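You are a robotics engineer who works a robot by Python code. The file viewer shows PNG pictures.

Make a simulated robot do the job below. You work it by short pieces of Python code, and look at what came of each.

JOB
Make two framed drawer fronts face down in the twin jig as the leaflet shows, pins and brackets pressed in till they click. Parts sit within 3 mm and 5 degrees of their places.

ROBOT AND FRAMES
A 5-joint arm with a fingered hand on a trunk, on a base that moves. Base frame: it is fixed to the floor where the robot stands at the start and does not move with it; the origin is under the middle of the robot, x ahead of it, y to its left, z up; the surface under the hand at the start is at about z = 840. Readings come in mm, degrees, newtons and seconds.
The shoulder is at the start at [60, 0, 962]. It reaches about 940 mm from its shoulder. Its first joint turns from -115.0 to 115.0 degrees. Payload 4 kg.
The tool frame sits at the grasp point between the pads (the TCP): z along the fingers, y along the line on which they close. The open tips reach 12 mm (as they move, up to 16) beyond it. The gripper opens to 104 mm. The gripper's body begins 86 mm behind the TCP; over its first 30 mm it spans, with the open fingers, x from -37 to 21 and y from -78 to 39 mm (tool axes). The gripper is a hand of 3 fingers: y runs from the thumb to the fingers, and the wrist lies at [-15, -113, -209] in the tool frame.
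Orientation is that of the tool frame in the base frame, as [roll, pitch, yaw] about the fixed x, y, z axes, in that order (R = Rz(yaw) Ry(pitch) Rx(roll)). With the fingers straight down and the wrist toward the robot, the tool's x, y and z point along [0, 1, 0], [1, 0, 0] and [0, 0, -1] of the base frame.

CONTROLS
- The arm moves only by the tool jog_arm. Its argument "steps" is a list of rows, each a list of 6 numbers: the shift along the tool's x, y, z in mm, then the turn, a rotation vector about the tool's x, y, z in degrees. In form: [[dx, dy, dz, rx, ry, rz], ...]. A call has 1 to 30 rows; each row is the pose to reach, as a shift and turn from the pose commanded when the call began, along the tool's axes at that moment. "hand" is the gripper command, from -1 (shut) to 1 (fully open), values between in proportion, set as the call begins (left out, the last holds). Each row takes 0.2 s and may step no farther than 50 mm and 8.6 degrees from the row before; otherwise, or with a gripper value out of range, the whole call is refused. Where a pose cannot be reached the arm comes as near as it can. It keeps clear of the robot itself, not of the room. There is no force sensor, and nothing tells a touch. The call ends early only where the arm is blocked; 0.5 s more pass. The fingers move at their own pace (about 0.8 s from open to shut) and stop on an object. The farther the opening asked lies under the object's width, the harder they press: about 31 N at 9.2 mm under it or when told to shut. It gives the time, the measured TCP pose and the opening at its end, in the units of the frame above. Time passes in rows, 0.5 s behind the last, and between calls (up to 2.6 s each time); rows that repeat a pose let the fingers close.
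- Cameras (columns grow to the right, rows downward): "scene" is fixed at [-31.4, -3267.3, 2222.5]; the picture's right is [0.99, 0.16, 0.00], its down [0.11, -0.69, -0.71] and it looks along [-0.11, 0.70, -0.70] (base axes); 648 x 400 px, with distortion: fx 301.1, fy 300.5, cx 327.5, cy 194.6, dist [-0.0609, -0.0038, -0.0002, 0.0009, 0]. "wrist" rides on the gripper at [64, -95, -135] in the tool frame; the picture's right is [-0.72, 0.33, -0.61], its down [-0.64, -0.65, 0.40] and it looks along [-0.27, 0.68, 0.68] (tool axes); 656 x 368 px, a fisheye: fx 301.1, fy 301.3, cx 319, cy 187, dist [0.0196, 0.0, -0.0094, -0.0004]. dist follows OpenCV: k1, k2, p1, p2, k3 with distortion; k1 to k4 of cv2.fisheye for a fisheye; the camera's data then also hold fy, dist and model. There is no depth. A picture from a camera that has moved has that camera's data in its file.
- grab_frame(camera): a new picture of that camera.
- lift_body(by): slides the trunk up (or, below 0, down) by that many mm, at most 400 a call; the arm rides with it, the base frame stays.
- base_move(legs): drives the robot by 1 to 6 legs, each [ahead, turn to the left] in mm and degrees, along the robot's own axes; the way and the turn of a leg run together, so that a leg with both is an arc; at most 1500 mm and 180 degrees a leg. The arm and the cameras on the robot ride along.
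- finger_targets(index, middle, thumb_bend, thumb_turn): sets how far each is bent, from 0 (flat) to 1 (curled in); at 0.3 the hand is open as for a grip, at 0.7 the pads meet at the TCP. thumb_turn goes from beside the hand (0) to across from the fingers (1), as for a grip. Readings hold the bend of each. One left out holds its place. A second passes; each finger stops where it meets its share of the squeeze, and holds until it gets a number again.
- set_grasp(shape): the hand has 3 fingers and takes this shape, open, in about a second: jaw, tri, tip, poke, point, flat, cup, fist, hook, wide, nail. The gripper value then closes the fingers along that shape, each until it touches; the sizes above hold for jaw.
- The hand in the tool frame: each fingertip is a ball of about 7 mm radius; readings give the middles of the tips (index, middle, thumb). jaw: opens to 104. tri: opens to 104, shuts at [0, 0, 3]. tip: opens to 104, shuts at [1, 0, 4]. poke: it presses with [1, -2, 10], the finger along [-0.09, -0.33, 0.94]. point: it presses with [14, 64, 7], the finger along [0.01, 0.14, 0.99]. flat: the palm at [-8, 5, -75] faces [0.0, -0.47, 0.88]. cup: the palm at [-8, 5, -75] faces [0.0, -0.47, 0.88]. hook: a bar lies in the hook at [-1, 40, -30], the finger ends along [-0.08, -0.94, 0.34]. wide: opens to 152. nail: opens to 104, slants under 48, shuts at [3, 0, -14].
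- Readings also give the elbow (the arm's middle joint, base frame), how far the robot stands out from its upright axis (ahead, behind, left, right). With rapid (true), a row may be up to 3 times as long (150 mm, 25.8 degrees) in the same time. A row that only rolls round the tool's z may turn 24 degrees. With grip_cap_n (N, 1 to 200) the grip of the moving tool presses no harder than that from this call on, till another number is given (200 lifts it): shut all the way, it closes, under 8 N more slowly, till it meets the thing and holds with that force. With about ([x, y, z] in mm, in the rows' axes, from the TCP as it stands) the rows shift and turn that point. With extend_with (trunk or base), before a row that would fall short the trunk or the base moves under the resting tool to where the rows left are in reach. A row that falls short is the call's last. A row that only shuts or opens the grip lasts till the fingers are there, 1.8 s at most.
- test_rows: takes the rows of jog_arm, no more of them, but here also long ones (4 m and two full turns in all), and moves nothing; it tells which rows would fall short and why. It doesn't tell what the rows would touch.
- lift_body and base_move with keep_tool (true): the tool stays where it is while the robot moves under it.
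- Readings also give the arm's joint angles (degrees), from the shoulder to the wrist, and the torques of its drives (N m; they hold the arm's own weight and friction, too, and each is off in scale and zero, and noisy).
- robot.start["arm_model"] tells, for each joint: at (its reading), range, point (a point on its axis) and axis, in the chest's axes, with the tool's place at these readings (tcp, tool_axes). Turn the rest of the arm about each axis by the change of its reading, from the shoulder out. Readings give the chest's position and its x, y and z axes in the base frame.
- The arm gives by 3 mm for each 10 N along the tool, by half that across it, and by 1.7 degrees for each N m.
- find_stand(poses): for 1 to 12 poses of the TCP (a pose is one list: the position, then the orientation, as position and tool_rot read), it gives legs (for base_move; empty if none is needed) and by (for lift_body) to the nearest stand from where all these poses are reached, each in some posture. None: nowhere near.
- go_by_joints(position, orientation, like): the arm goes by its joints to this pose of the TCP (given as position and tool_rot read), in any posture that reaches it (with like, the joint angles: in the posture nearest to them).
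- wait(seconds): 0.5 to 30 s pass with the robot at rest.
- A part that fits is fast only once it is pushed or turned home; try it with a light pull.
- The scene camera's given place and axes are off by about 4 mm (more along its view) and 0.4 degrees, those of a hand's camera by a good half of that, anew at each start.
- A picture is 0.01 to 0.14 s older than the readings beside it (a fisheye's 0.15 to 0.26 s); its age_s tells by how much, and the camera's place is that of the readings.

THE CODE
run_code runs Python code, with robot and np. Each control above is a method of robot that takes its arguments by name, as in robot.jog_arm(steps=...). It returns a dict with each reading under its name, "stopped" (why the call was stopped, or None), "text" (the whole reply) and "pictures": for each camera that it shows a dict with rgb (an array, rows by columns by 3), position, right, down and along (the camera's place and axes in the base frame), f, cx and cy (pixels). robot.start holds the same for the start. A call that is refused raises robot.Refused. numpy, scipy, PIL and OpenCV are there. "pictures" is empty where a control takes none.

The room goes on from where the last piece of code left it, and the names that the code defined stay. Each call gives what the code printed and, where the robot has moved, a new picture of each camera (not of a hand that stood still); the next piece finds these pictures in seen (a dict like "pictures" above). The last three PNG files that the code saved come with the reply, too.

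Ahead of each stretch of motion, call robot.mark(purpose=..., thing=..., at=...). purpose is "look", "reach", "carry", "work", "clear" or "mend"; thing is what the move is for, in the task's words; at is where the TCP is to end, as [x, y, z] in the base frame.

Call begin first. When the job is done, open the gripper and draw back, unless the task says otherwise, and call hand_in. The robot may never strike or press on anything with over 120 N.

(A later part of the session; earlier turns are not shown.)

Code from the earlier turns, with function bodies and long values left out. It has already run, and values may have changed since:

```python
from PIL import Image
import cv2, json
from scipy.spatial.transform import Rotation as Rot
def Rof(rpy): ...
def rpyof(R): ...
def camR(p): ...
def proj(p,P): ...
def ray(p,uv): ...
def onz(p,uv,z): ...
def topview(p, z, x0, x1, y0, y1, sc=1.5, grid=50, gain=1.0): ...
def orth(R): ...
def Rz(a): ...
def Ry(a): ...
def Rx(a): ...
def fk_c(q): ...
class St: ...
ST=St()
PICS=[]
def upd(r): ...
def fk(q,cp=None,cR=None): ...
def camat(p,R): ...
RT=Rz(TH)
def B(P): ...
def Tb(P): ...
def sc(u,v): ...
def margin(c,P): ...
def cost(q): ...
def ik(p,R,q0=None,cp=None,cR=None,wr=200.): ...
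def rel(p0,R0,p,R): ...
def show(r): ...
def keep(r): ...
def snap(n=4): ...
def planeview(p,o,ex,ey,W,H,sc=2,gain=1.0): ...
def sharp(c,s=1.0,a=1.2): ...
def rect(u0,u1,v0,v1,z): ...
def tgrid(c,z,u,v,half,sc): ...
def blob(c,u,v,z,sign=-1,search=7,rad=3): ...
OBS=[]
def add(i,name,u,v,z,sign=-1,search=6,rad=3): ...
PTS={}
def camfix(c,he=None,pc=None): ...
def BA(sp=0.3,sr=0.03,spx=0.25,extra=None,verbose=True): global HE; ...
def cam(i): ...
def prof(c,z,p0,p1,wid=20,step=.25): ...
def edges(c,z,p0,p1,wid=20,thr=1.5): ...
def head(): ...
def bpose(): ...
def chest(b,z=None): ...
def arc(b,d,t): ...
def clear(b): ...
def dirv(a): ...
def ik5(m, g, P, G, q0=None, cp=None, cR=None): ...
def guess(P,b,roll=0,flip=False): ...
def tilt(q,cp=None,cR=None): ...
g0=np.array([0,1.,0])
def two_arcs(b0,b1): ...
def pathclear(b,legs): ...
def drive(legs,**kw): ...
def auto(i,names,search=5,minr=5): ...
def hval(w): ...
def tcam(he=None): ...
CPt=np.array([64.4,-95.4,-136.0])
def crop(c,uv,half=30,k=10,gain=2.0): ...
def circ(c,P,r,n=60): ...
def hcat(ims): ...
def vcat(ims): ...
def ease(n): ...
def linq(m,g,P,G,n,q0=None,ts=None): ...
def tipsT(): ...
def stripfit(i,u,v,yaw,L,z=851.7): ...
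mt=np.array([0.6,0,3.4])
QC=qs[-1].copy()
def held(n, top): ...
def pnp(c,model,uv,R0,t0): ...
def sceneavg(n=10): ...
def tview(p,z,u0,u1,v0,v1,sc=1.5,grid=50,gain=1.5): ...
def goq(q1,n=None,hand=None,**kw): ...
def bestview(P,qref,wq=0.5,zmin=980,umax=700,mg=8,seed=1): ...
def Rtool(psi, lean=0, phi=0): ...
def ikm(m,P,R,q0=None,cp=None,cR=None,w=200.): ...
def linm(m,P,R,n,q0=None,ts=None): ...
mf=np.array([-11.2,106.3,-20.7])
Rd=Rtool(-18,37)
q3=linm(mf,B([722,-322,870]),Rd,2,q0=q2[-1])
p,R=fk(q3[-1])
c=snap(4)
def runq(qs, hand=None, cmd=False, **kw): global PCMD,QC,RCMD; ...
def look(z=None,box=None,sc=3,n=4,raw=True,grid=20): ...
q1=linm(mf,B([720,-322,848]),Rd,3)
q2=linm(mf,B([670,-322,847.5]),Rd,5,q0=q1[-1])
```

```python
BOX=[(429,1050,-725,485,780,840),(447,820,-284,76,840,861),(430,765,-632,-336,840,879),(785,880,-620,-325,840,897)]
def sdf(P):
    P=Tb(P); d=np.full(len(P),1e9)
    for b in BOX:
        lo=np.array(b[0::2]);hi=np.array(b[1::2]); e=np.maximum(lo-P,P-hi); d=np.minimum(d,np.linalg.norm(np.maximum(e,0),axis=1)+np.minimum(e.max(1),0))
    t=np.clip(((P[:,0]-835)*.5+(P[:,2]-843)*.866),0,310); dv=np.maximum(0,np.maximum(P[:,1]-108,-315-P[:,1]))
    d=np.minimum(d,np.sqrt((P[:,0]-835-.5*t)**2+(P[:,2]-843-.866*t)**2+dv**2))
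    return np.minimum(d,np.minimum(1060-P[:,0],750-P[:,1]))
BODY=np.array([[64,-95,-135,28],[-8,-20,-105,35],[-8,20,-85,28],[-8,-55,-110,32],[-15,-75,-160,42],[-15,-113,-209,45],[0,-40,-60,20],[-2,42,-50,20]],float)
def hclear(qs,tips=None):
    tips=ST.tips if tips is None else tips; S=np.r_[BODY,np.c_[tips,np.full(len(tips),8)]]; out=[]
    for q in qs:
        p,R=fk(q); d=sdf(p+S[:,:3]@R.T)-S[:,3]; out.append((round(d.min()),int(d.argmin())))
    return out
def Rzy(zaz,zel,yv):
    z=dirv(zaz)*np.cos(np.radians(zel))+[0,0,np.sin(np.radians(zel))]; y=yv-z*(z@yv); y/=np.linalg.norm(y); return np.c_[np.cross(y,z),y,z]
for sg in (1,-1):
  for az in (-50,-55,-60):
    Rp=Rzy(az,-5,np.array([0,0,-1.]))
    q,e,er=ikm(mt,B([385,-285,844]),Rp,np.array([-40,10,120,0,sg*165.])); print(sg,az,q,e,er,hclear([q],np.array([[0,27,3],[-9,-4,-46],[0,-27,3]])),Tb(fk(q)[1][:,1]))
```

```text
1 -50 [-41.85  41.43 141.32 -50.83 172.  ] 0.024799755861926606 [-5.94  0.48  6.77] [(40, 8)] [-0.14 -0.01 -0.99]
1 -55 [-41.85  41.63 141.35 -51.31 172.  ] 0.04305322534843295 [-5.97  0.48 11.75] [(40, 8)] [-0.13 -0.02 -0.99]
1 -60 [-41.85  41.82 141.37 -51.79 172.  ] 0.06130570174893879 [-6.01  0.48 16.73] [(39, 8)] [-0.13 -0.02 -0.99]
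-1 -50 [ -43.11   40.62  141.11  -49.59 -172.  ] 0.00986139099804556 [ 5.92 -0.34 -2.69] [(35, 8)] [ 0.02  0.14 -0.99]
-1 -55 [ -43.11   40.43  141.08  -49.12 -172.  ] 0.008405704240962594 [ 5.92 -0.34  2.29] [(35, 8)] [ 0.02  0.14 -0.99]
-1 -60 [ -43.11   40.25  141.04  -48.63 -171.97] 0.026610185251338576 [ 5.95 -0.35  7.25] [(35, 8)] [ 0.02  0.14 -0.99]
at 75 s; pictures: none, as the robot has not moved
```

```python
r=runq(linm(mf,B([672,-316,935]),Rd,4))
r=upd(robot.set_grasp(shape='tip'))
Rp=Rzy(-52,-5,np.array([0,0,-1.]))
qa=ikm(mt,B([372,-268,847]),Rp,np.array([-40,10,120,0,-165.]))[0]; qa[4]=max(qa[4],-169.5)
qm=ikm(mt,B([400,-250,960]),Rzy(-50,-35,np.array([-1,-.3,-.5])@RT.T),np.array([-42,20,120,0,-100.]))[0]; print(qa,qm)
from scipy.interpolate import PchipInterpolator
def viaq(qs,q0=None,step=40,rstep=7.5):
    Q=np.array([ST.q if q0 is None else q0]+list(qs)); P=[fk(q) for q in Q]
    d=[max(np.linalg.norm(a[0]-b[0])/step,np.degrees(Rot.from_matrix(a[1].T@b[1]).magnitude())/rstep,.05) for a,b in zip(P,P[1:])]
    s=np.r_[0,np.cumsum(d)]; f=PchipInterpolator(s,Q); ss=np.linspace(0,s[-1],200); PP=[fk(q) for q in f(ss)]
    L=np.r_[0,np.cumsum([max(np.linalg.norm(a[0]-b[0])/step,np.degrees(Rot.from_matrix(a[1].T@b[1]).magnitude())/rstep)+1e-6 for a,b in zip(PP,PP[1:])])]
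    n=max(2,int(np.ceil(L[-1]+1))); w=np.ones(n); w[0]=w[-1]=.5; t=np.cumsum(w)/w.sum()
    return list(f(np.interp(t*L[-1],L,ss)))
def runlong(qs,hand=None,cmd=False,**kw):
    for k in range(0,len(qs),30):
        r=runq(qs[k:k+30],hand=hand if k==0 else None,cmd=cmd or k>0,**kw)
    return r
qs=viaq([qm,qa]); print(len(qs),hclear(qs,np.array([[0,30,3],[-9,-4,-46],[0,-30,3]])))
```

```text
t 76.5 stop None T [ 583.96 -276.3   983.5 ] rpy [-143.1, 0.0, 115.7] w 96.1 q [-55.   55.6  47.5  76.9 -17.3] tau [ -0.62 -20.2   -7.91  -0.14   0.05] base [-41.3 159.3 -46.4] cz 1100.3
   off target [-0.51 -0.34 -0.59] [ 0.04  0.    0.1  -0.09  0.09]
[ -43.37   39.63  144.85  -52.22 -169.5 ] [ -47.46   12.54  125.35   29.92 -172.  ]
28 [(101, 8), (122, 8), (142, 8), (161, 8), (178, 8), (193, 8), (207, 8), (218, 8), (228, 8), (236, 8), (241, 8), (244, 8), (245, 8), (243, 8), (238, 8), (230, 8), (218, 8), (202, 8), (180, 8), (147, 8), (116, 8), (93, 8), (74, 8), (47, 8), (34, 8), (35, 8), (43, 8), (49, 8)]
at 77 s; pictures: scene, wrist
```

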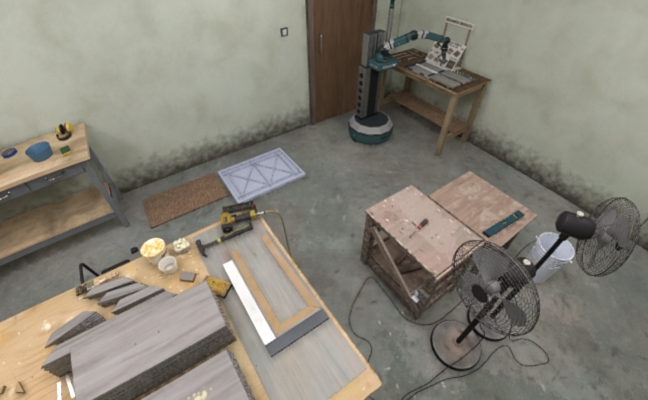

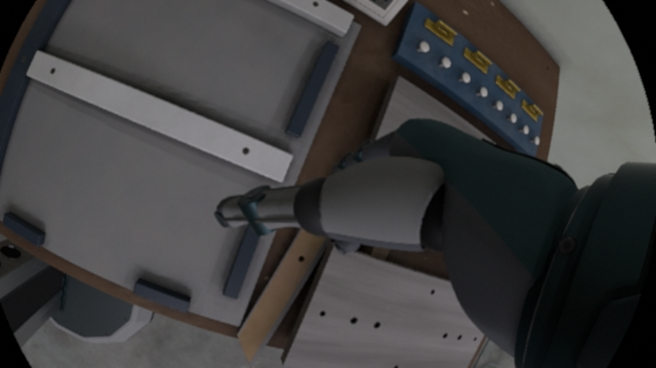

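```python
tview(camfix(seen['wrist']),850.5,370,650,-420,-220,3,grid=20).save('c.png')
BOX.append((398,430,-322,-284,840,848))
qm=np.array([-44,24,132,-5,-140.]); print(Tb(fk(qm)[0]))
qs=viaq([qm,qa]); print(len(qs),hclear(qs,np.array([[0,30,3],[-9,-4,-46],[0,-30,3]])))
assert min(h[0] for h in hclear(qs,np.array([[0,30,3],[-9,-4,-46],[0,-30,3]])))>15
r=runlong(qs,hand=hval(36)); BOX.pop(); print(tipsT())
look(850.5,(340,560,-400,-220),sc=4)
```

```text
[ 383.55 -292.46  888.87]
22 [(98, 8), (110, 8), (117, 8), (119, 8), (117, 8), (110, 8), (101, 8), (90, 8), (77, 8), (63, 8), (51, 8), (43, 8), (32, 8), (22, 8), (14, 8), (10, 8), (9, 8), (6, 8), (8, 8), (16, 8), (28, 8), (32, 8)]
Traceback (most recent call last):
  File "code46", line 6, in <module>
    assert min(h[0] for h in hclear(qs,np.array([[0,30,3],[-9,-4,-46],[0,-30,3]])))>15
           ^^^^^^^^^^^^^^^^^^^^^^^^^^^^^^^^^^^^^^^^^^^^^^^^^^^^^^^^^^^^^^^^^^^^^^^^^^^
AssertionError
at 77 s; pictures: c.png
```

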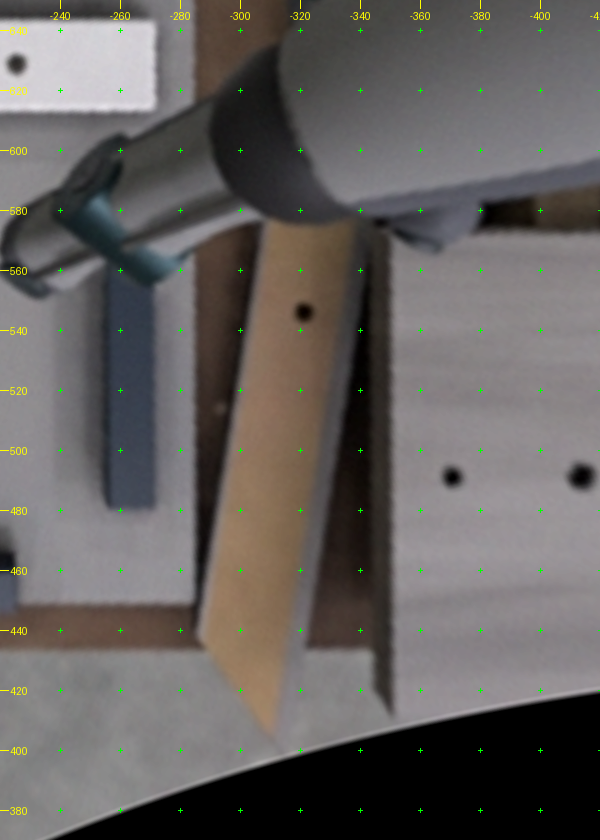

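```python
qm=np.array([-42,20,138,-12,-140.]); print(Tb(fk(qm)[0]))
qs=viaq([qm,qa]); hc=hclear(qs,np.array([[0,30,3],[-9,-4,-46],[0,-30,3]])); print(len(qs),hc)
assert min(h[0] for h in hc)>15
r=runlong(qs,hand=hval(36)); BOX.pop(); print(tipsT())
look(850.5,(340,560,-400,-220),sc=4)
```

```text
[ 360.36 -291.57  906.15]
21 [(97, 8), (106, 8), (110, 8), (107, 8), (101, 8), (92, 8), (82, 8), (72, 8), (64, 8), (52, 8), (44, 8), (40, 8), (38, 8), (37, 8), (35, 8), (35, 8), (32, 8), (22, 8), (18, 8), (26, 8), (32, 8)]
t 82.1 stop None T [ 370.83 -265.66  849.1 ] rpy [-95.7, 7.7, -100.0] w 38.3 q [ -43.4   39.4  144.9  -52.  -169.5] tau [ -0.68 -12.37  -1.46  -0.89   0.02] base [-41.3 159.3 -46.4] cz 1100.3
   off target [ 0.28 -0.02  0.77] [-0.03 -0.23  0.05  0.22 -0.  ]
[[ 372.51 -264.47  822.67]
 [ 347.94 -223.24  857.56]
 [ 368.73 -271.54  872.66]]
pic 27
at 82 s; pictures: scene, wrist, a.png, b.png
```

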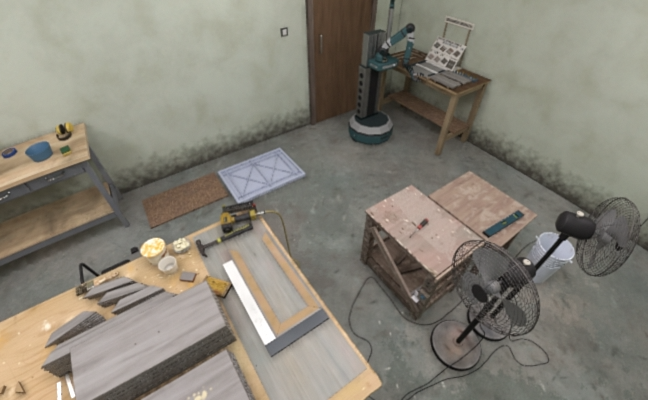

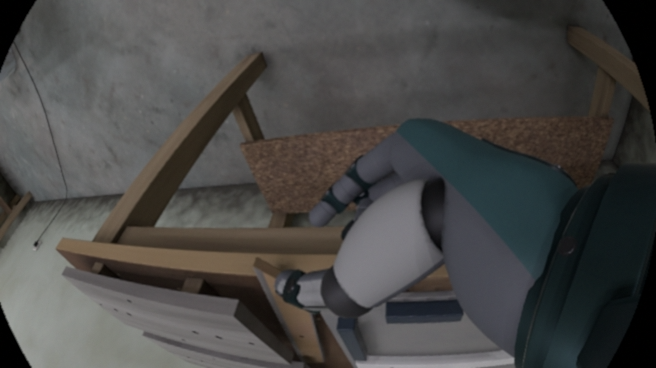

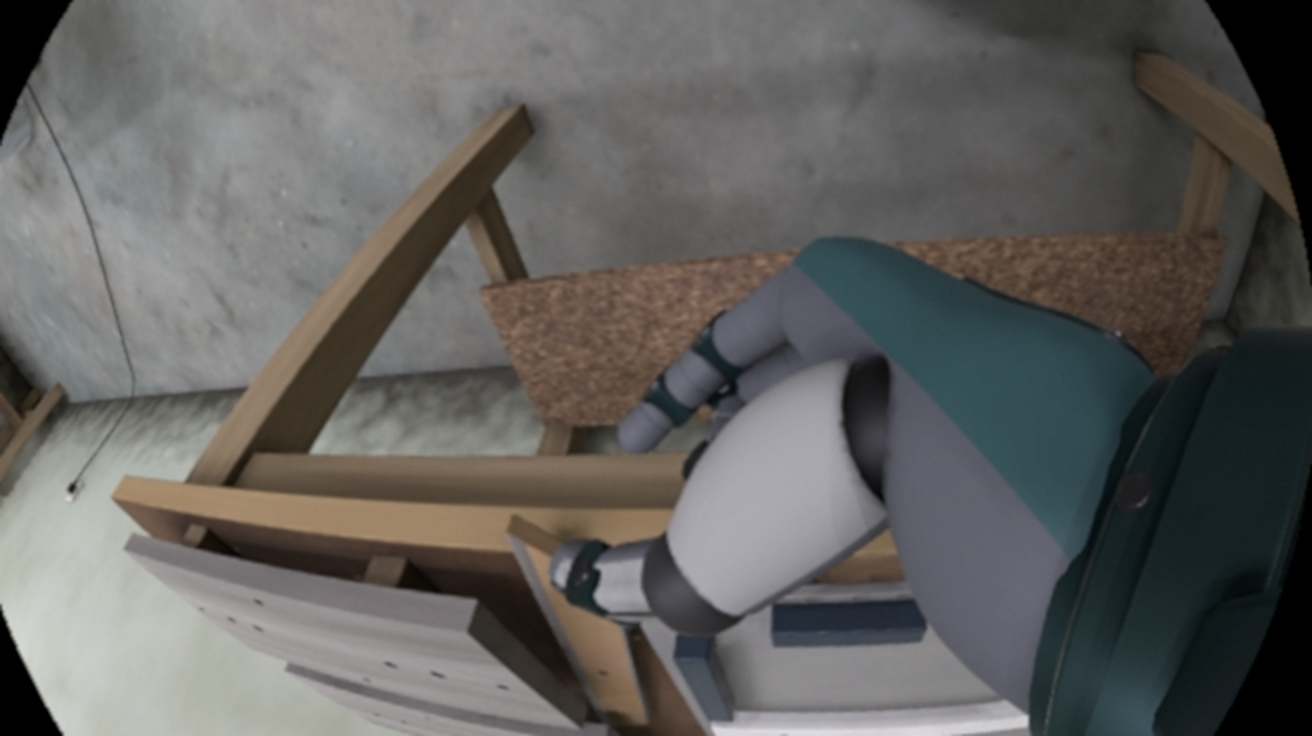

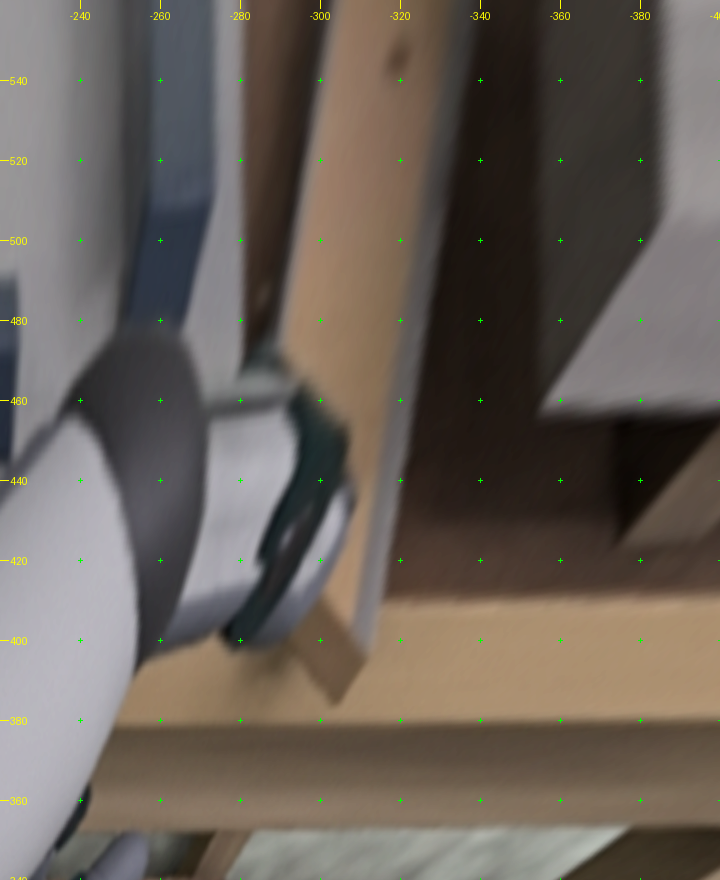

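```python
auto(17,['mR','pfL','pfb1','pfb2','pfb3','pfb4','pfF'])
auto(18,['pnF','pnb3']); auto(19,['mR','pfN','pnF']); auto(20,['mR','pfL','pfb1','pfb2','pfb3','pfN','pfF'])
auto(25,['mR','fR','pnF']); auto(26,['mR','pnL','pnb1','pnb2'])
for i in (15,17,18,19,20): add(i,'L1b',565,-308,850.5)
PTS['L1b']=OBS[-1][3]
add(26,'L1c',547,-321,850.5); PTS['L1c']=OBS[-1][3]
def addpx(i,n,uv,rad=1.5,search=3):
    g=-PICS[i]['rgb'].astype(np.float32).mean(2); k=8; x,y=uv; M=np.array([[1/k,0,x-10],[0,1/k,y-10]])
    g=cv2.warpAffine(g,M,(20*k+1,20*k+1),flags=cv2.INTER_CUBIC|cv2.WARP_INVERSE_MAP)
    d=cv2.GaussianBlur(g,(0,0),rad*k*.55)-cv2.GaussianBlur(g,(0,0),rad*k*1.1); I,J=np.mgrid[:20*k+1,:20*k+1]
    d0=np.where(np.hypot(I-10*k,J-10*k)<search*k,d,-1e9); a,b=np.unravel_index(d0.argmax(),d.shape)
    w=np.maximum(d-.6*d[a,b],0)*(np.hypot(I-a,J-b)<rad*k*1.6); o=np.array([x-10+(w*J).sum()/w.sum()/k,y-10+(w*I).sum()/w.sum()/k])
    OBS[:]=[q for q in OBS if not(q[0]==i and q[1]==n)]; OBS.append((i,n,o,PTS[n])); print(n,o,proj(cam(i),PTS[n]))
for n,uv in dict(L1c=(603,673),pnL=(503,687),pnb1=(437,675),pnb2=(390,664),pnN=(259,602)).items(): addpx(27,n,np.array(uv)/2-.25)
BA(sp=0.6,sr=0.06)
```

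```text
mR [ 1.27 -0.49] 45.1 | pfL [-1.78  0.3 ] 27.1 | pfb1 [-2.62  1.02] 30.5 | pfb2 [-3.13  1.85] 28.7 | pfb3 [-5.44  5.13] 23.8 | pfb4 [-5.86  5.93] 18.7 | pfF [-5.21  3.02] 17.4 | 
pnF [ 0.36 -0.54] 23.9 | pnb3 [ 0.56 -0.81] 27.2 | 
mR [ 0.87 -0.75] 38.5 | pfN [ 0.72 -1.68] 20.0 | pnF [ 0.43 -1.12] 24.6 | 
mR [ 0.58 -0.31] 31.5 | pfL [ 1.53 -1.04] 22.6 | pfb1 [ 1.75 -1.47] 25.4 | pfb2 [ 1.75 -1.58] 22.2 | pfb3 [ 2.35 -3.11] 16.0 | pfN [ 1.41 -1.42] 19.1 | pfF [ 3.03 -2.41] 12.4 | 
mR [2.4  0.57] 44.4 | fR [-0.39  0.17] 32.2 | 
mR [1.4  0.29] 48.3 | 
15 L1b [ 563.84 -309.53] 27.8
17 L1b [ 564.42 -306.26] 30.3
18 L1b [ 564.11 -308.76] 25.3
19 L1b [ 564.51 -308.3 ] 26.5
20 L1b [ 564.2  -307.75] 28.1
26 L1c [ 545.93 -320.24] 28.2
L1c [301.19 336.1 ] [300.7  336.27]
pnL [250.88 343.14] [249.23 343.97]
pnb1 [217.63 336.74] [217.13 337.54]
pnb2 [194.2 331.7] [193.91 332.83]
pnN [128.73 300.63] [127.92 301.43]
HE [ 0.18  0.58 -0.18  0.06 -0.07  0.04] sd [0.39 0.51 0.5  0.07 0.06 0.07] cost 90.68163643642507 131
0 [-0.08  0.03 -0.53  0.02  0.07  0.  ] rms 0.1 max 0.22
2 [ 0.39 -0.25  0.39 -0.01 -0.02 -0.01] rms 0.11 max 0.24
3 [ 0.03 -0.32  1.89  0.01 -0.13  0.01] rms 0.11 max 0.25
4 [-0.14 -0.18  0.09  0.02  0.01  0.06] rms 0.13 max 0.52
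5 [ 1.1   0.18 -0.39 -0.05 -0.02 -0.07] rms 0.13 max 0.32
6 [-0.19  0.66 -0.54  0.    0.02 -0.13] rms 0.18 max 0.54
8 [-1.23 -0.77  0.11  0.    0.02  0.02] rms 0.09 max 0.17
14 [ 0.86  0.46 -0.79  0.    0.03 -0.02] rms 0.16 max 0.32
15 [-0.38  1.22 -0.44  0.03  0.04  0.06] rms 0.09 max 0.25
17 [-1.03 -0.58  1.95 -0.15 -0.16  0.6 ] rms 0.21 max 0.56
18 [-0.63  0.57 -0.11  0.02  0.02 -0.  ] rms 0.08 max 0.17
19 [-0.07  0.16 -0.57  0.01  0.03  0.03] rms 0.06 max 0.14
20 [ 0.28  0.23 -0.47  0.03  0.08 -0.11] rms 0.15 max 0.35
25 [ 0.17 -0.75  1.52 -0.01 -0.02  0.01] rms 0.17 max 0.24
26 [ 0.41 -0.33 -0.2  -0.01 -0.01 -0.01] rms 0.06 max 0.1
27 [ 0.31 -0.11  0.14 -0.   -0.01 -0.  ] rms 0.2 max 0.44
pfL [ 691.78 -354.7   878.78] 0.9
pfb1 [ 691.97 -393.68  878.58] 0.9
pfb2 [ 691.91 -425.47  878.68] 0.9
pfb3 [ 691.97 -542.45  878.85] 1.1
pfb4 [ 691.99 -574.05  878.69] 1.2
pfR [ 692.49 -612.76  878.93] 1.5
pfF [ 746.43 -483.    879.33] 1.1
pfN [ 637.47 -484.12  878.82] 1.0
pnL [ 502.34 -355.42  878.61] 0.8
mR [ 627.92 -225.2   860.6 ] 0.7
sp1 [ 510.84 -295.63  841.6 ] 1.3
fR [ 803.14 -224.57  860.6 ] 1.0
fL [803.35   6.   860.21] 1.1
mL [626.85   5.51 860.42] 1.0
L1 [660.96 137.37 849.82] 0.8
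sp2 [468.78 126.06 841.42] 1.1
sp3 [442.89 106.02 841.49] 1.1
L2 [688.53 323.22 849.9 ] 0.9
L4 [885.61 306.93 849.97] 1.5
S1 [519.4  247.02 849.98] 1.3
S2 [734.64 237.45 849.98] 0.8
S3 [951.76 215.08 848.98] 1.5
sp5 [623.54 216.63 840.76] 0.9
sp6 [721.86 273.38 840.9 ] 1.4
sp7 [721.23 194.4  840.84] 0.9
sp8 [571.36  83.48 841.  ] 1.1
sp9 [501.48 184.21 840.81] 1.2
pnb1 [ 502.3  -394.64  878.47] 0.9
pnb2 [ 502.34 -426.33  878.73] 0.9
pnb3 [ 503.26 -543.35  879.01] 1.2
pnF [ 557.71 -484.5   878.84] 1.1
pnN [ 448.1  -484.94  879.12] 0.8
L1b [ 564.92 -308.66  849.09] 1.0
L1c [ 546.36 -320.9   850.43] 0.9
at 82 s; pictures: none, as the robot has not moved
```

```python
Rp=fk(ST.q)[1]
def lim(qs): 
    for q in qs: q[4]=np.clip(q[4],-171,171)
    return qs
qs=lim(linm(mt,B([417,-311,845.3]),Rp,5)); print(qs[-1])
r=runq(qs); print(tipsT())
r=runq([QC],cmd=True,hand=-1,grip_cap_n=10); r=runq([QC]*3,cmd=True); print(tipsT(),ST.tips)
look(849.9,(340,560,-400,-220),sc=4)
```

```text
[ -43.97   41.16  134.2   -43.06 -169.14]
t 83.4 stop None T [ 415.48 -307.39  848.  ] rpy [-95.8, 8.1, -99.7] w 38.3 q [ -44.    41.1  134.4  -43.3 -169.2] tau [ -0.93 -13.85  -2.33  -0.97  -0.09] base [-41.3 159.3 -46.4] cz 1100.3
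   off target [-0.46  0.91  0.58] [-0.03 -0.06  0.2  -0.24 -0.06]
[[ 418.36 -305.94  821.5 ]
 [ 393.36 -264.92  856.34]
 [ 414.43 -313.09  871.46]]
t 86.1 stop None T [ 415.69 -307.31  848.  ] rpy [-95.7, 7.9, -99.8] w 7.8 q [ -44.    41.1  134.3  -43.3 -169.2] tau [ -0.67 -13.46  -2.63  -0.97  -0.03] base [-41.3 159.3 -46.4] cz 1100.3
   off target [0.23 0.18 0.96] [-0.03 -0.06  0.1  -0.24 -0.06]
t 86.9 stop None T [ 415.62 -307.24  848.  ] rpy [-95.7, 7.9, -99.8] w 7.8 q [ -44.    41.1  134.4  -43.3 -169.2] tau [ -0.62 -13.35  -2.46  -0.97  -0.03] base [-41.3 159.3 -46.4] cz 1100.3
   off target [-0.35  0.8   0.48] [-0.03 -0.06  0.2  -0.24 -0.06]
[[ 415.27 -310.09  843.1 ]
 [ 385.74 -255.68  856.15]
 [ 415.63 -311.66  862.04]] [[  2.    2.7   2.9]
 [ -8.1  -2.9 -59.3]
 [  0.  -16.2   2.5]]
pic 28
at 87 s; pictures: scene, wrist, a.png, b.png
```

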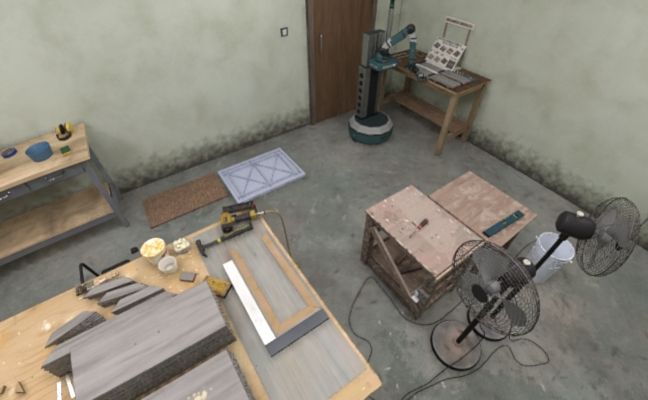

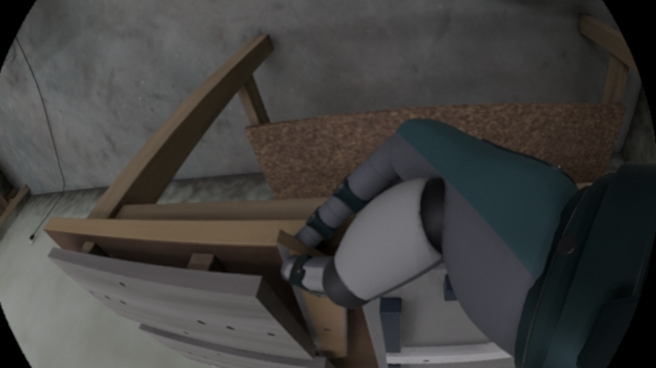

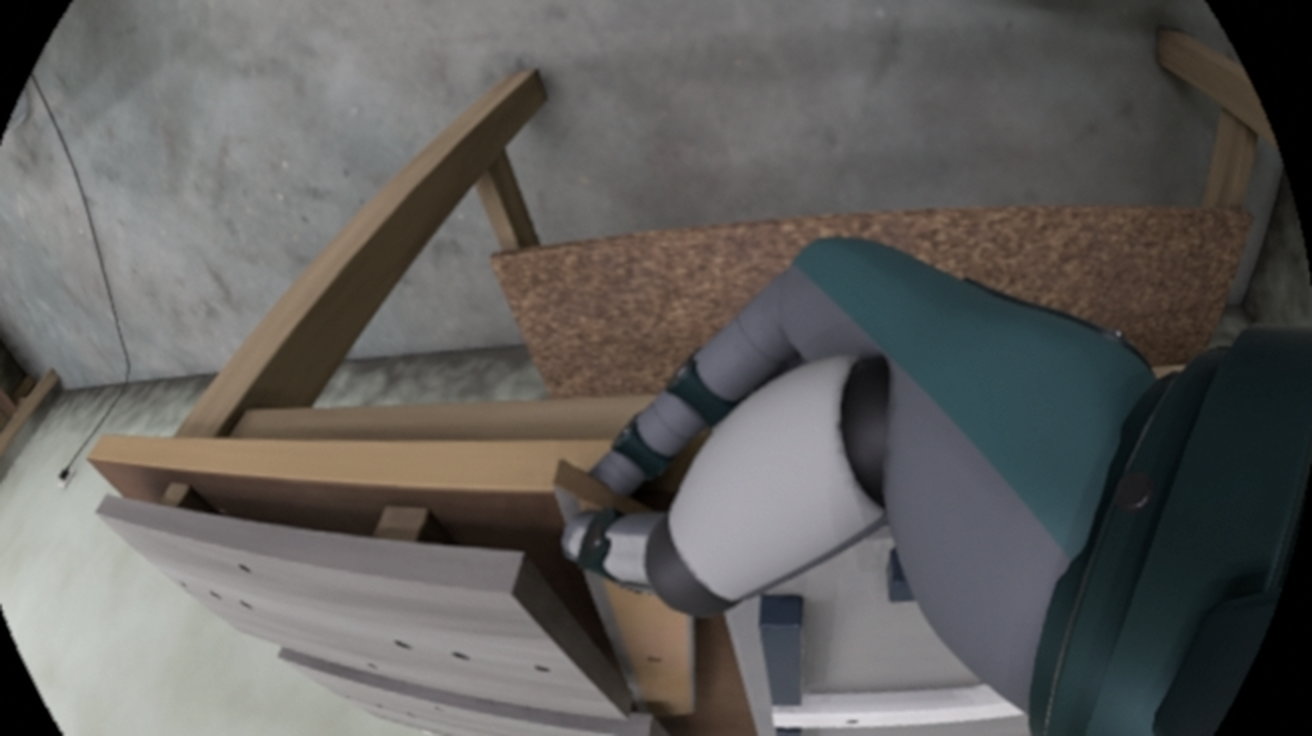

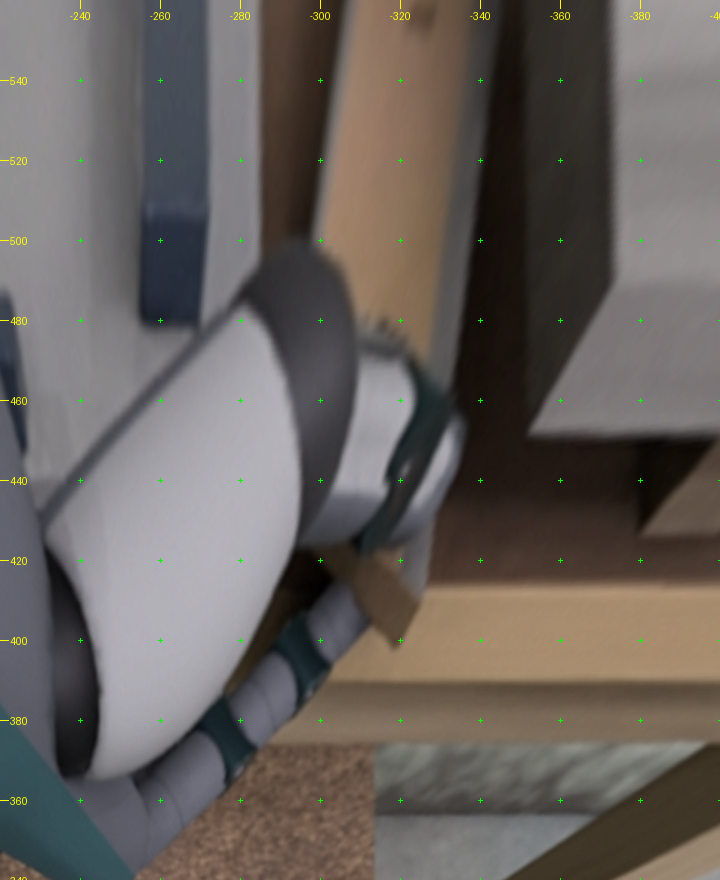

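```python
P0=Tb(fk(ST.q)[0]+fk(ST.q)[1]@mt); print(P0)
Rp=fk(ST.q)[1]
qs=lim(linm(mt,B([P0[0]-87,P0[1]+10,P0[2]-6]),Rp,9)); print(qs[-1],ikm(mt,B([P0[0]-87,P0[1]+10,P0[2]-6]),Rp)[1:])
r=runq(qs); print(tipsT(),ST.tips)
look(849.9,(300,620,-400,-220),sc=3)
```

```text
[ 416.54 -310.1   845.91]
[ -36.67   41.18  144.27  -53.12 -171.  ] (np.float64(0.02090807582087592), array([-2.05,  0.35, -5.44]))
t 89.1 stop None T [ 330.1 -298.2  841.5] rpy [-95.8, 6.5, -105.7] w 6.5 q [ -36.7   41.1  144.1  -52.7 -171.1] tau [ -0.28 -11.83  -1.2   -1.08  -0.02] base [-41.3 159.3 -46.4] cz 1100.3
   off target [ 0.7  -0.49 -0.13] [-0.03 -0.08 -0.17  0.42 -0.1 ]
[[ 328.99 -301.9   836.26]
 [ 305.03 -243.47  848.96]
 [ 328.92 -302.01  855.67]] [[  2.1   3.    4.4]
 [ -8.   -2.2 -59. ]
 [  0.  -16.2   2.5]]
pic 29
at 89 s; pictures: scene, wrist, a.png, b.png
```

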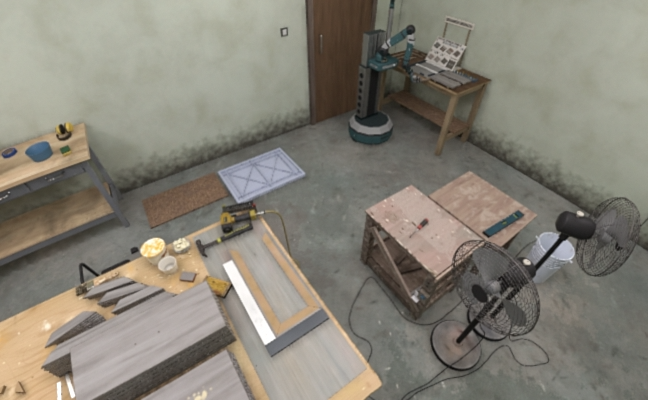

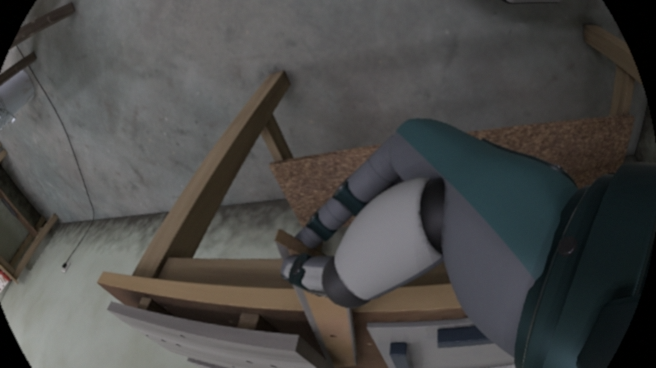

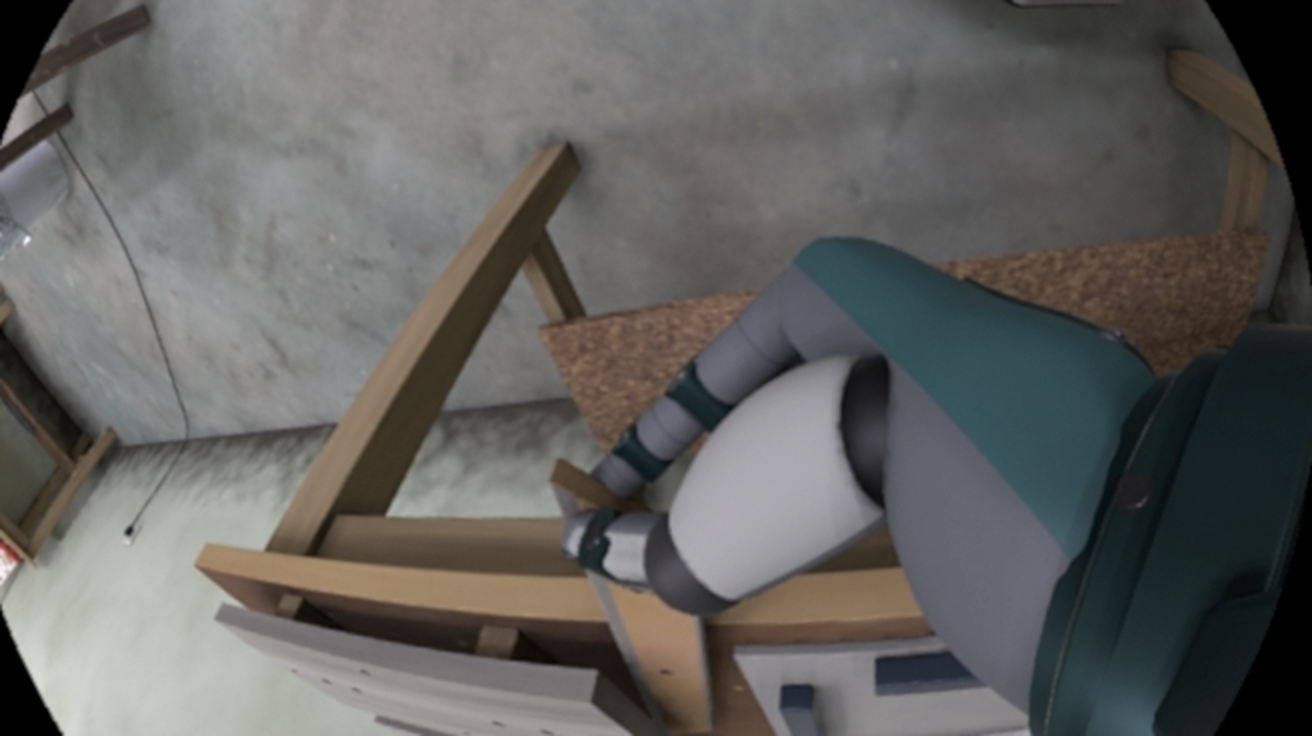

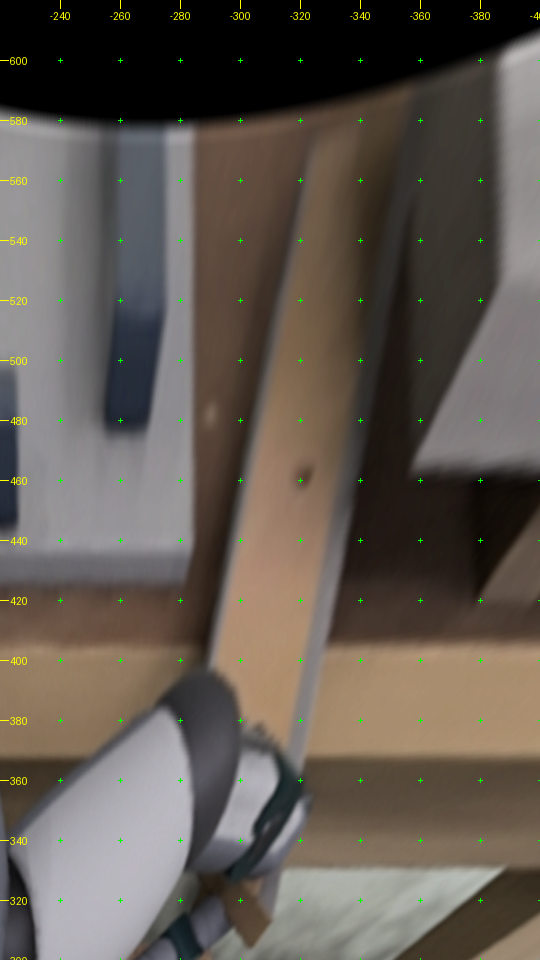

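```python
P0=Tb(fk(ST.q)[0]+fk(ST.q)[1]@mt); Rp=fk(ST.q)[1]
qs=[ST.q.copy()]*2+lim(linm(mt,B([P0[0]-1,P0[1]-20,P0[2]]),Rp,4))
r=runq(qs,hand=-1,grip_cap_n=1.5); print(tipsT(),ST.tips)
look(849.9,(300,620,-400,-220),sc=3,raw=False)
```

```text
t 90.8 stop None T [ 327.12 -317.7   839.8 ] rpy [-95.8, 6.5, -107.2] w 0.4 q [ -35.1   41.4  141.5  -50.3 -171.1] tau [ -0.35 -12.83  -1.59  -1.01  -0.05] base [-41.3 159.3 -46.4] cz 1100.3
   off target [-0.39  0.68 -0.91] [-0.    0.13  0.05 -0.08 -0.1 ]
[[ 327.1  -320.21  836.16]
 [ 308.71 -270.58  848.69]
 [ 327.02 -321.74  855.46]] [[  1.3   2.1   3.4]
 [ -7.7  -4.  -49.9]
 [ -0.1 -17.2   2.7]]
pic 30
at 91 s; pictures: scene, wrist, b.png
```

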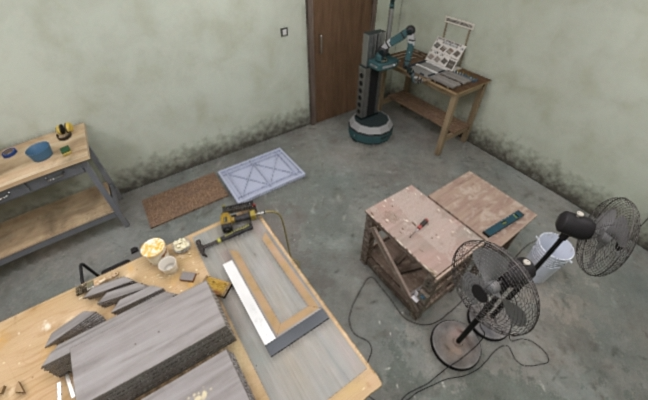

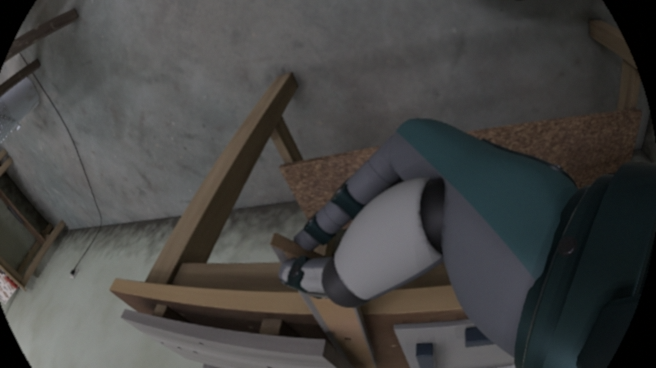

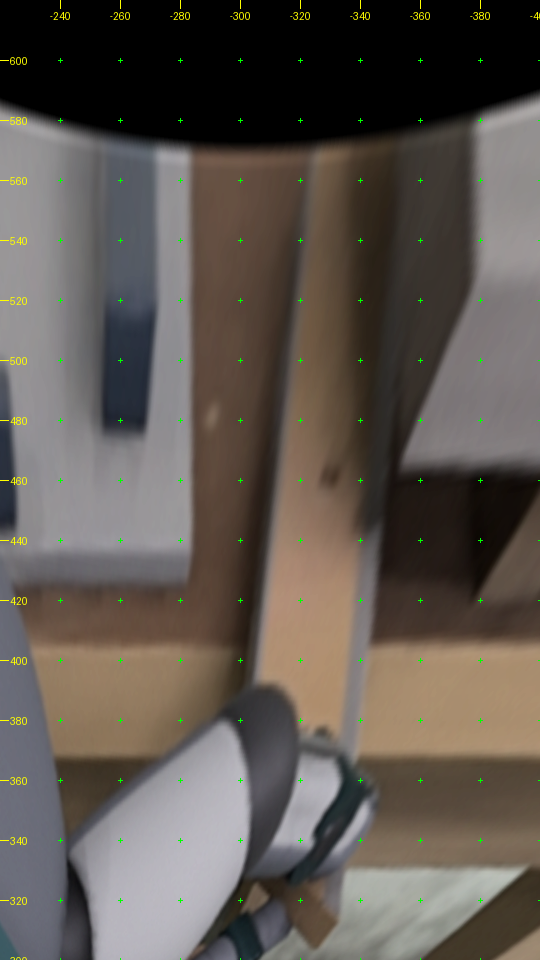

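```python
P0=Tb(fk(ST.q)[0]+fk(ST.q)[1]@mt); Rp=fk(ST.q)[1]
r=runq(lim(linm(mt,B([P0[0]-1,P0[1]-20,P0[2]]),Rp,3)))
P0=Tb(fk(ST.q)[0]+fk(ST.q)[1]@mt); Rp=fk(ST.q)[1]
qs=[ST.q.copy()]*3+lim(linm(mt,B([P0[0]-1,P0[1]+25,P0[2]]),Rp,4))
r=runq(qs,hand=-1,grip_cap_n=10); print(tipsT(),ST.tips)
look(849.9,(300,620,-400,-220),sc=3,raw=False)
```

```text
t 91.8 stop None T [ 326.7  -338.57  840.9 ] rpy [-95.9, 6.7, -109.0] w 1.9 q [ -33.6   41.6  138.6  -47.7 -171. ] tau [ -0.26 -12.52  -1.96  -0.96  -0.05] base [-41.3 159.3 -46.4] cz 1100.3
   off target [ 0.78 -1.19  1.01] [ 0.   -0.11 -0.15  0.15  0.  ]
t 93.7 stop None T [ 324.37 -314.49  842.  ] rpy [-96.1, 7.4, -108.2] w 0.0 q [ -35.2   41.   142.3  -50.7 -169.9] tau [ -0.65 -12.52  -1.35  -0.9   -0.05] base [-41.3 159.3 -46.4] cz 1100.3
   off target [-0.53 -0.04  0.56] [ 0.05 -0.19  0.07  0.21  0.05]
[[ 324.17 -317.21  836.7 ]
 [ 303.4  -258.95  849.66]
 [ 324.29 -318.6   855.55]] [[  2.2   2.7   3.8]
 [ -8.3  -2.5 -58.3]
 [  0.3 -16.1   3.1]]
pic 31
at 94 s; pictures: scene, wrist, b.png
```

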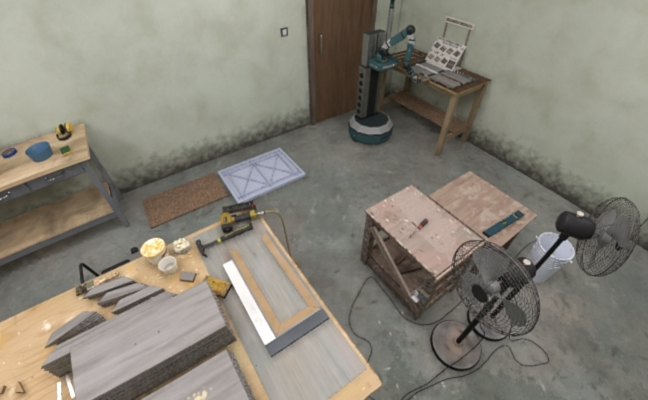

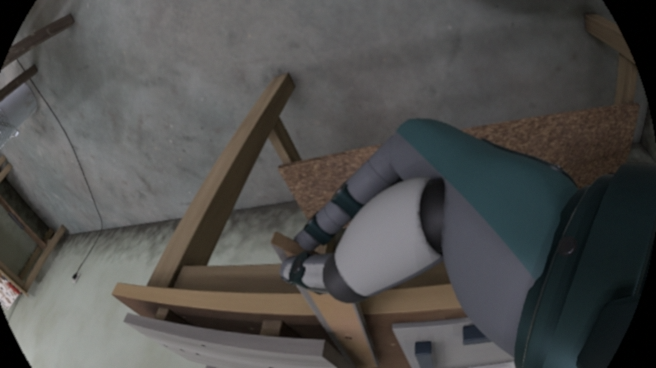

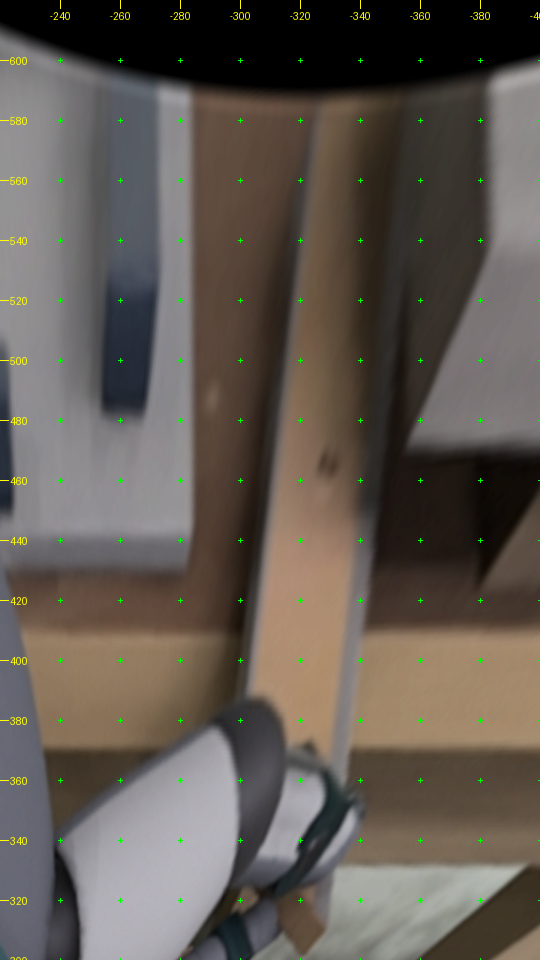

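```python
r=runq([ST.q.copy()]*2,hand=hval(45))
r=drive([[-260,0]])
r=upd(robot.set_grasp(shape='jaw'))
mj=np.array([-1.5,0,3.4])
P=B([392,-320,900]); qg,e=ik5(mj,g0,P,dirv(-94),guess(P,bpose(),40)); print(qg,e,tilt(qg))
qm=ST.q+(qg-ST.q)*np.array([.2,.3,.5,.5,.5]); qm[1]-=14
qs=viaq([qm,qg]); BOX.append((312,430,-345,-295,840,850)); hc=hclear(qs,np.array([[6,45,3],[-11,45,3],[0,-45,3]])); BOX.pop(); print(len(qs),hc)
assert min(h[0] for h in hc)>15
r=runlong(qs,hand=hval(64)); print(tipsT())
look(849.9,(280,640,-400,-220),sc=3)
```

```text
t 95.0 stop None T [ 324.59 -314.56  841.9 ] rpy [-96.1, 7.4, -108.2] w 46.8 q [ -35.2   41.   142.3  -50.7 -169.9] tau [ -0.61 -12.28  -1.41  -0.92  -0.02] base [-41.3 159.3 -46.4] cz 1100.3
   off target [0. 0. 0.] [0. 0. 0. 0. 0.]
t 97.1 stop None T [326.74 -53.07 841.2 ] rpy [-96.1, 7.4, -108.2] w 46.7 q [ -35.2   41.1  142.3  -50.7 -169.9] tau [ -0.68 -12.56  -1.31  -0.9   -0.02] base [-219.2  339.8  -46.3] cz 1101.7
planned [ 80.1  398.77 -90.43] got [ 80.26 397.65 -90.45] clear 25.231940317920078
[-23.32  50.63  78.88   8.06  34.47] 1.2079226507921703e-13 22.44464651997307
30 [(75, 9), (62, 9), (51, 9), (42, 9), (39, 9), (44, 9), (45, 7), (49, 8), (54, 8), (61, 8), (71, 8), (81, 8), (93, 8), (104, 8), (115, 8), (125, 8), (132, 8), (137, 8), (136, 8), (132, 10), (126, 10), (120, 8), (111, 8), (100, 9), (88, 9), (75, 9), (62, 8), (48, 8), (37, 8), (34, 8)]
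t 104.7 stop None T [ 393.42 -320.15  905.8 ] rpy [180.0, -22.5, 39.9] w 63.4 q [-23.4  50.5  78.9   8.1  34.6] tau [ -0.72 -19.76  -7.01  -1.03   0.05] base [-219.   339.7  -46.3] cz 1101.7
   off target [1.07 0.11 1.36] [-0.08 -0.13  0.02  0.04  0.13]
[[ 396.85 -358.15  903.84]
 [ 381.41 -359.58  897.15]
 [ 396.82 -280.16  902.18]]
pic 32
at 105 s; pictures: scene, wrist, a.png, b.png
```

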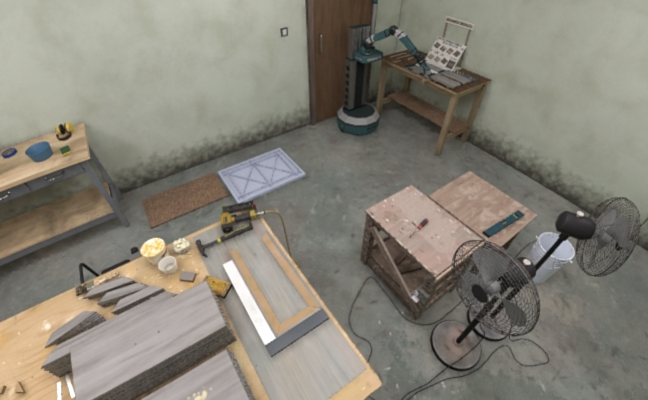

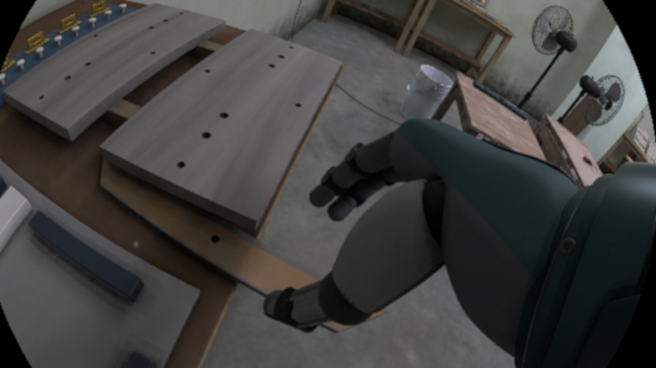

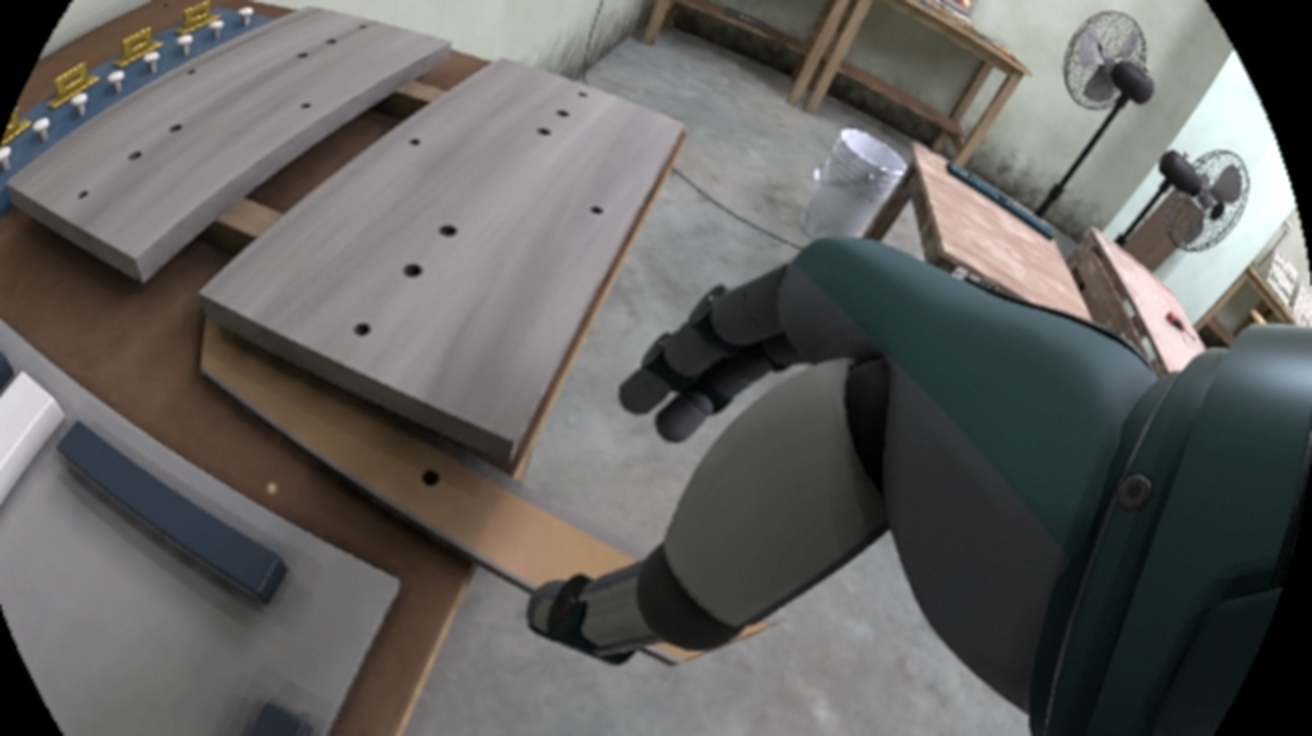

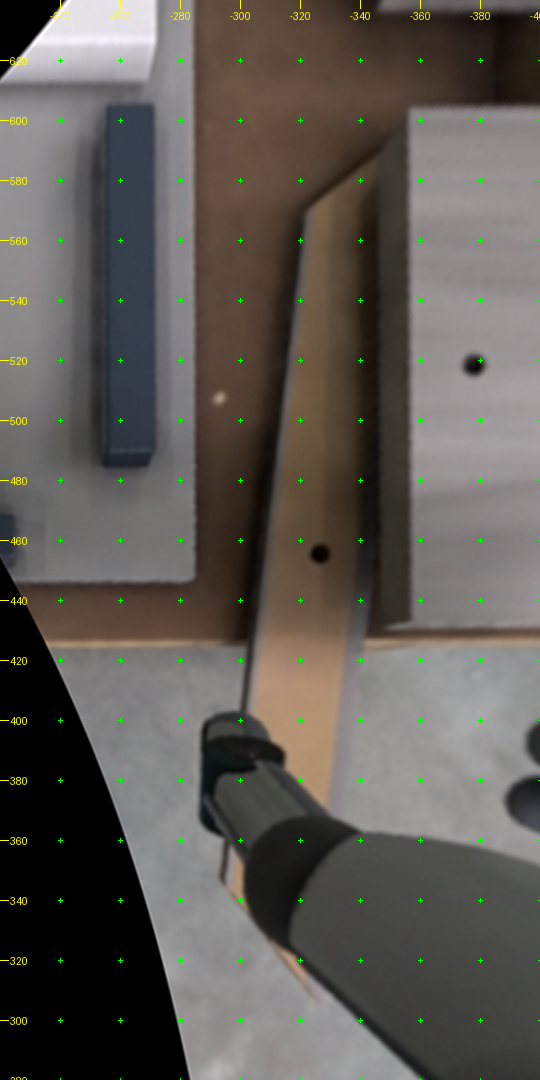

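```python
qs=linq(mj,g0,B([403,-320,840.5]),dirv(-94),6)
r=runq(qs); print(tipsT())
r=runq([QC],cmd=True,hand=-1,grip_cap_n=20); r=runq([QC]*2,cmd=True); print(tipsT(),ST.tips)
look(849.9,(280,640,-400,-220),sc=3)
```

```text
t 106.2 stop None T [ 402.81 -319.21  843.8 ] rpy [179.8, -22.9, 40.4] w 63.4 q [-24.   57.7  76.8   2.7  35.1] tau [ -0.24 -20.08  -7.12  -0.99   0.06] base [-219.   339.7  -46.3] cz 1101.7
   off target [-1.43  0.16 -1.12] [ 0.08  0.04  0.11 -0.16 -0.41]
[[ 405.46 -358.08  841.98]
 [ 390.07 -359.58  835.19]
 [ 405.13 -280.09  840.13]]
t 108.1 stop None T [ 402.68 -319.35  844.  ] rpy [179.7, -23.1, 40.4] w 29.4 q [-24.   57.7  76.8   2.7  35.1] tau [ -0.57 -20.09  -7.11  -1.     0.06] base [-219.   339.7  -46.3] cz 1101.7
   off target [-1.23  0.03 -1.19] [ 0.08  0.04  0.11 -0.16 -0.41]
t 109.2 stop None T [ 402.89 -319.42  843.7 ] rpy [179.7, -23.1, 40.4] w 13.2 q [-24.   57.7  76.8   2.6  35.1] tau [ -0.68 -20.9   -7.9   -1.09   0.07] base [-219.   339.7  -46.3] cz 1101.7
   off target [-1.23 -0.34 -0.98] [ 0.08  0.04  0.11 -0.26 -0.41]
[[ 406.64 -327.71  842.89]
 [ 391.61 -329.35  837.54]
 [ 403.45 -310.57  842.51]] [[  4.7   7.1   2.4]
 [-11.1   9.7   1.5]
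 [  0.6  -9.8   1. ]]
pic 33
at 109 s; pictures: scene, wrist, a.png, b.png
```

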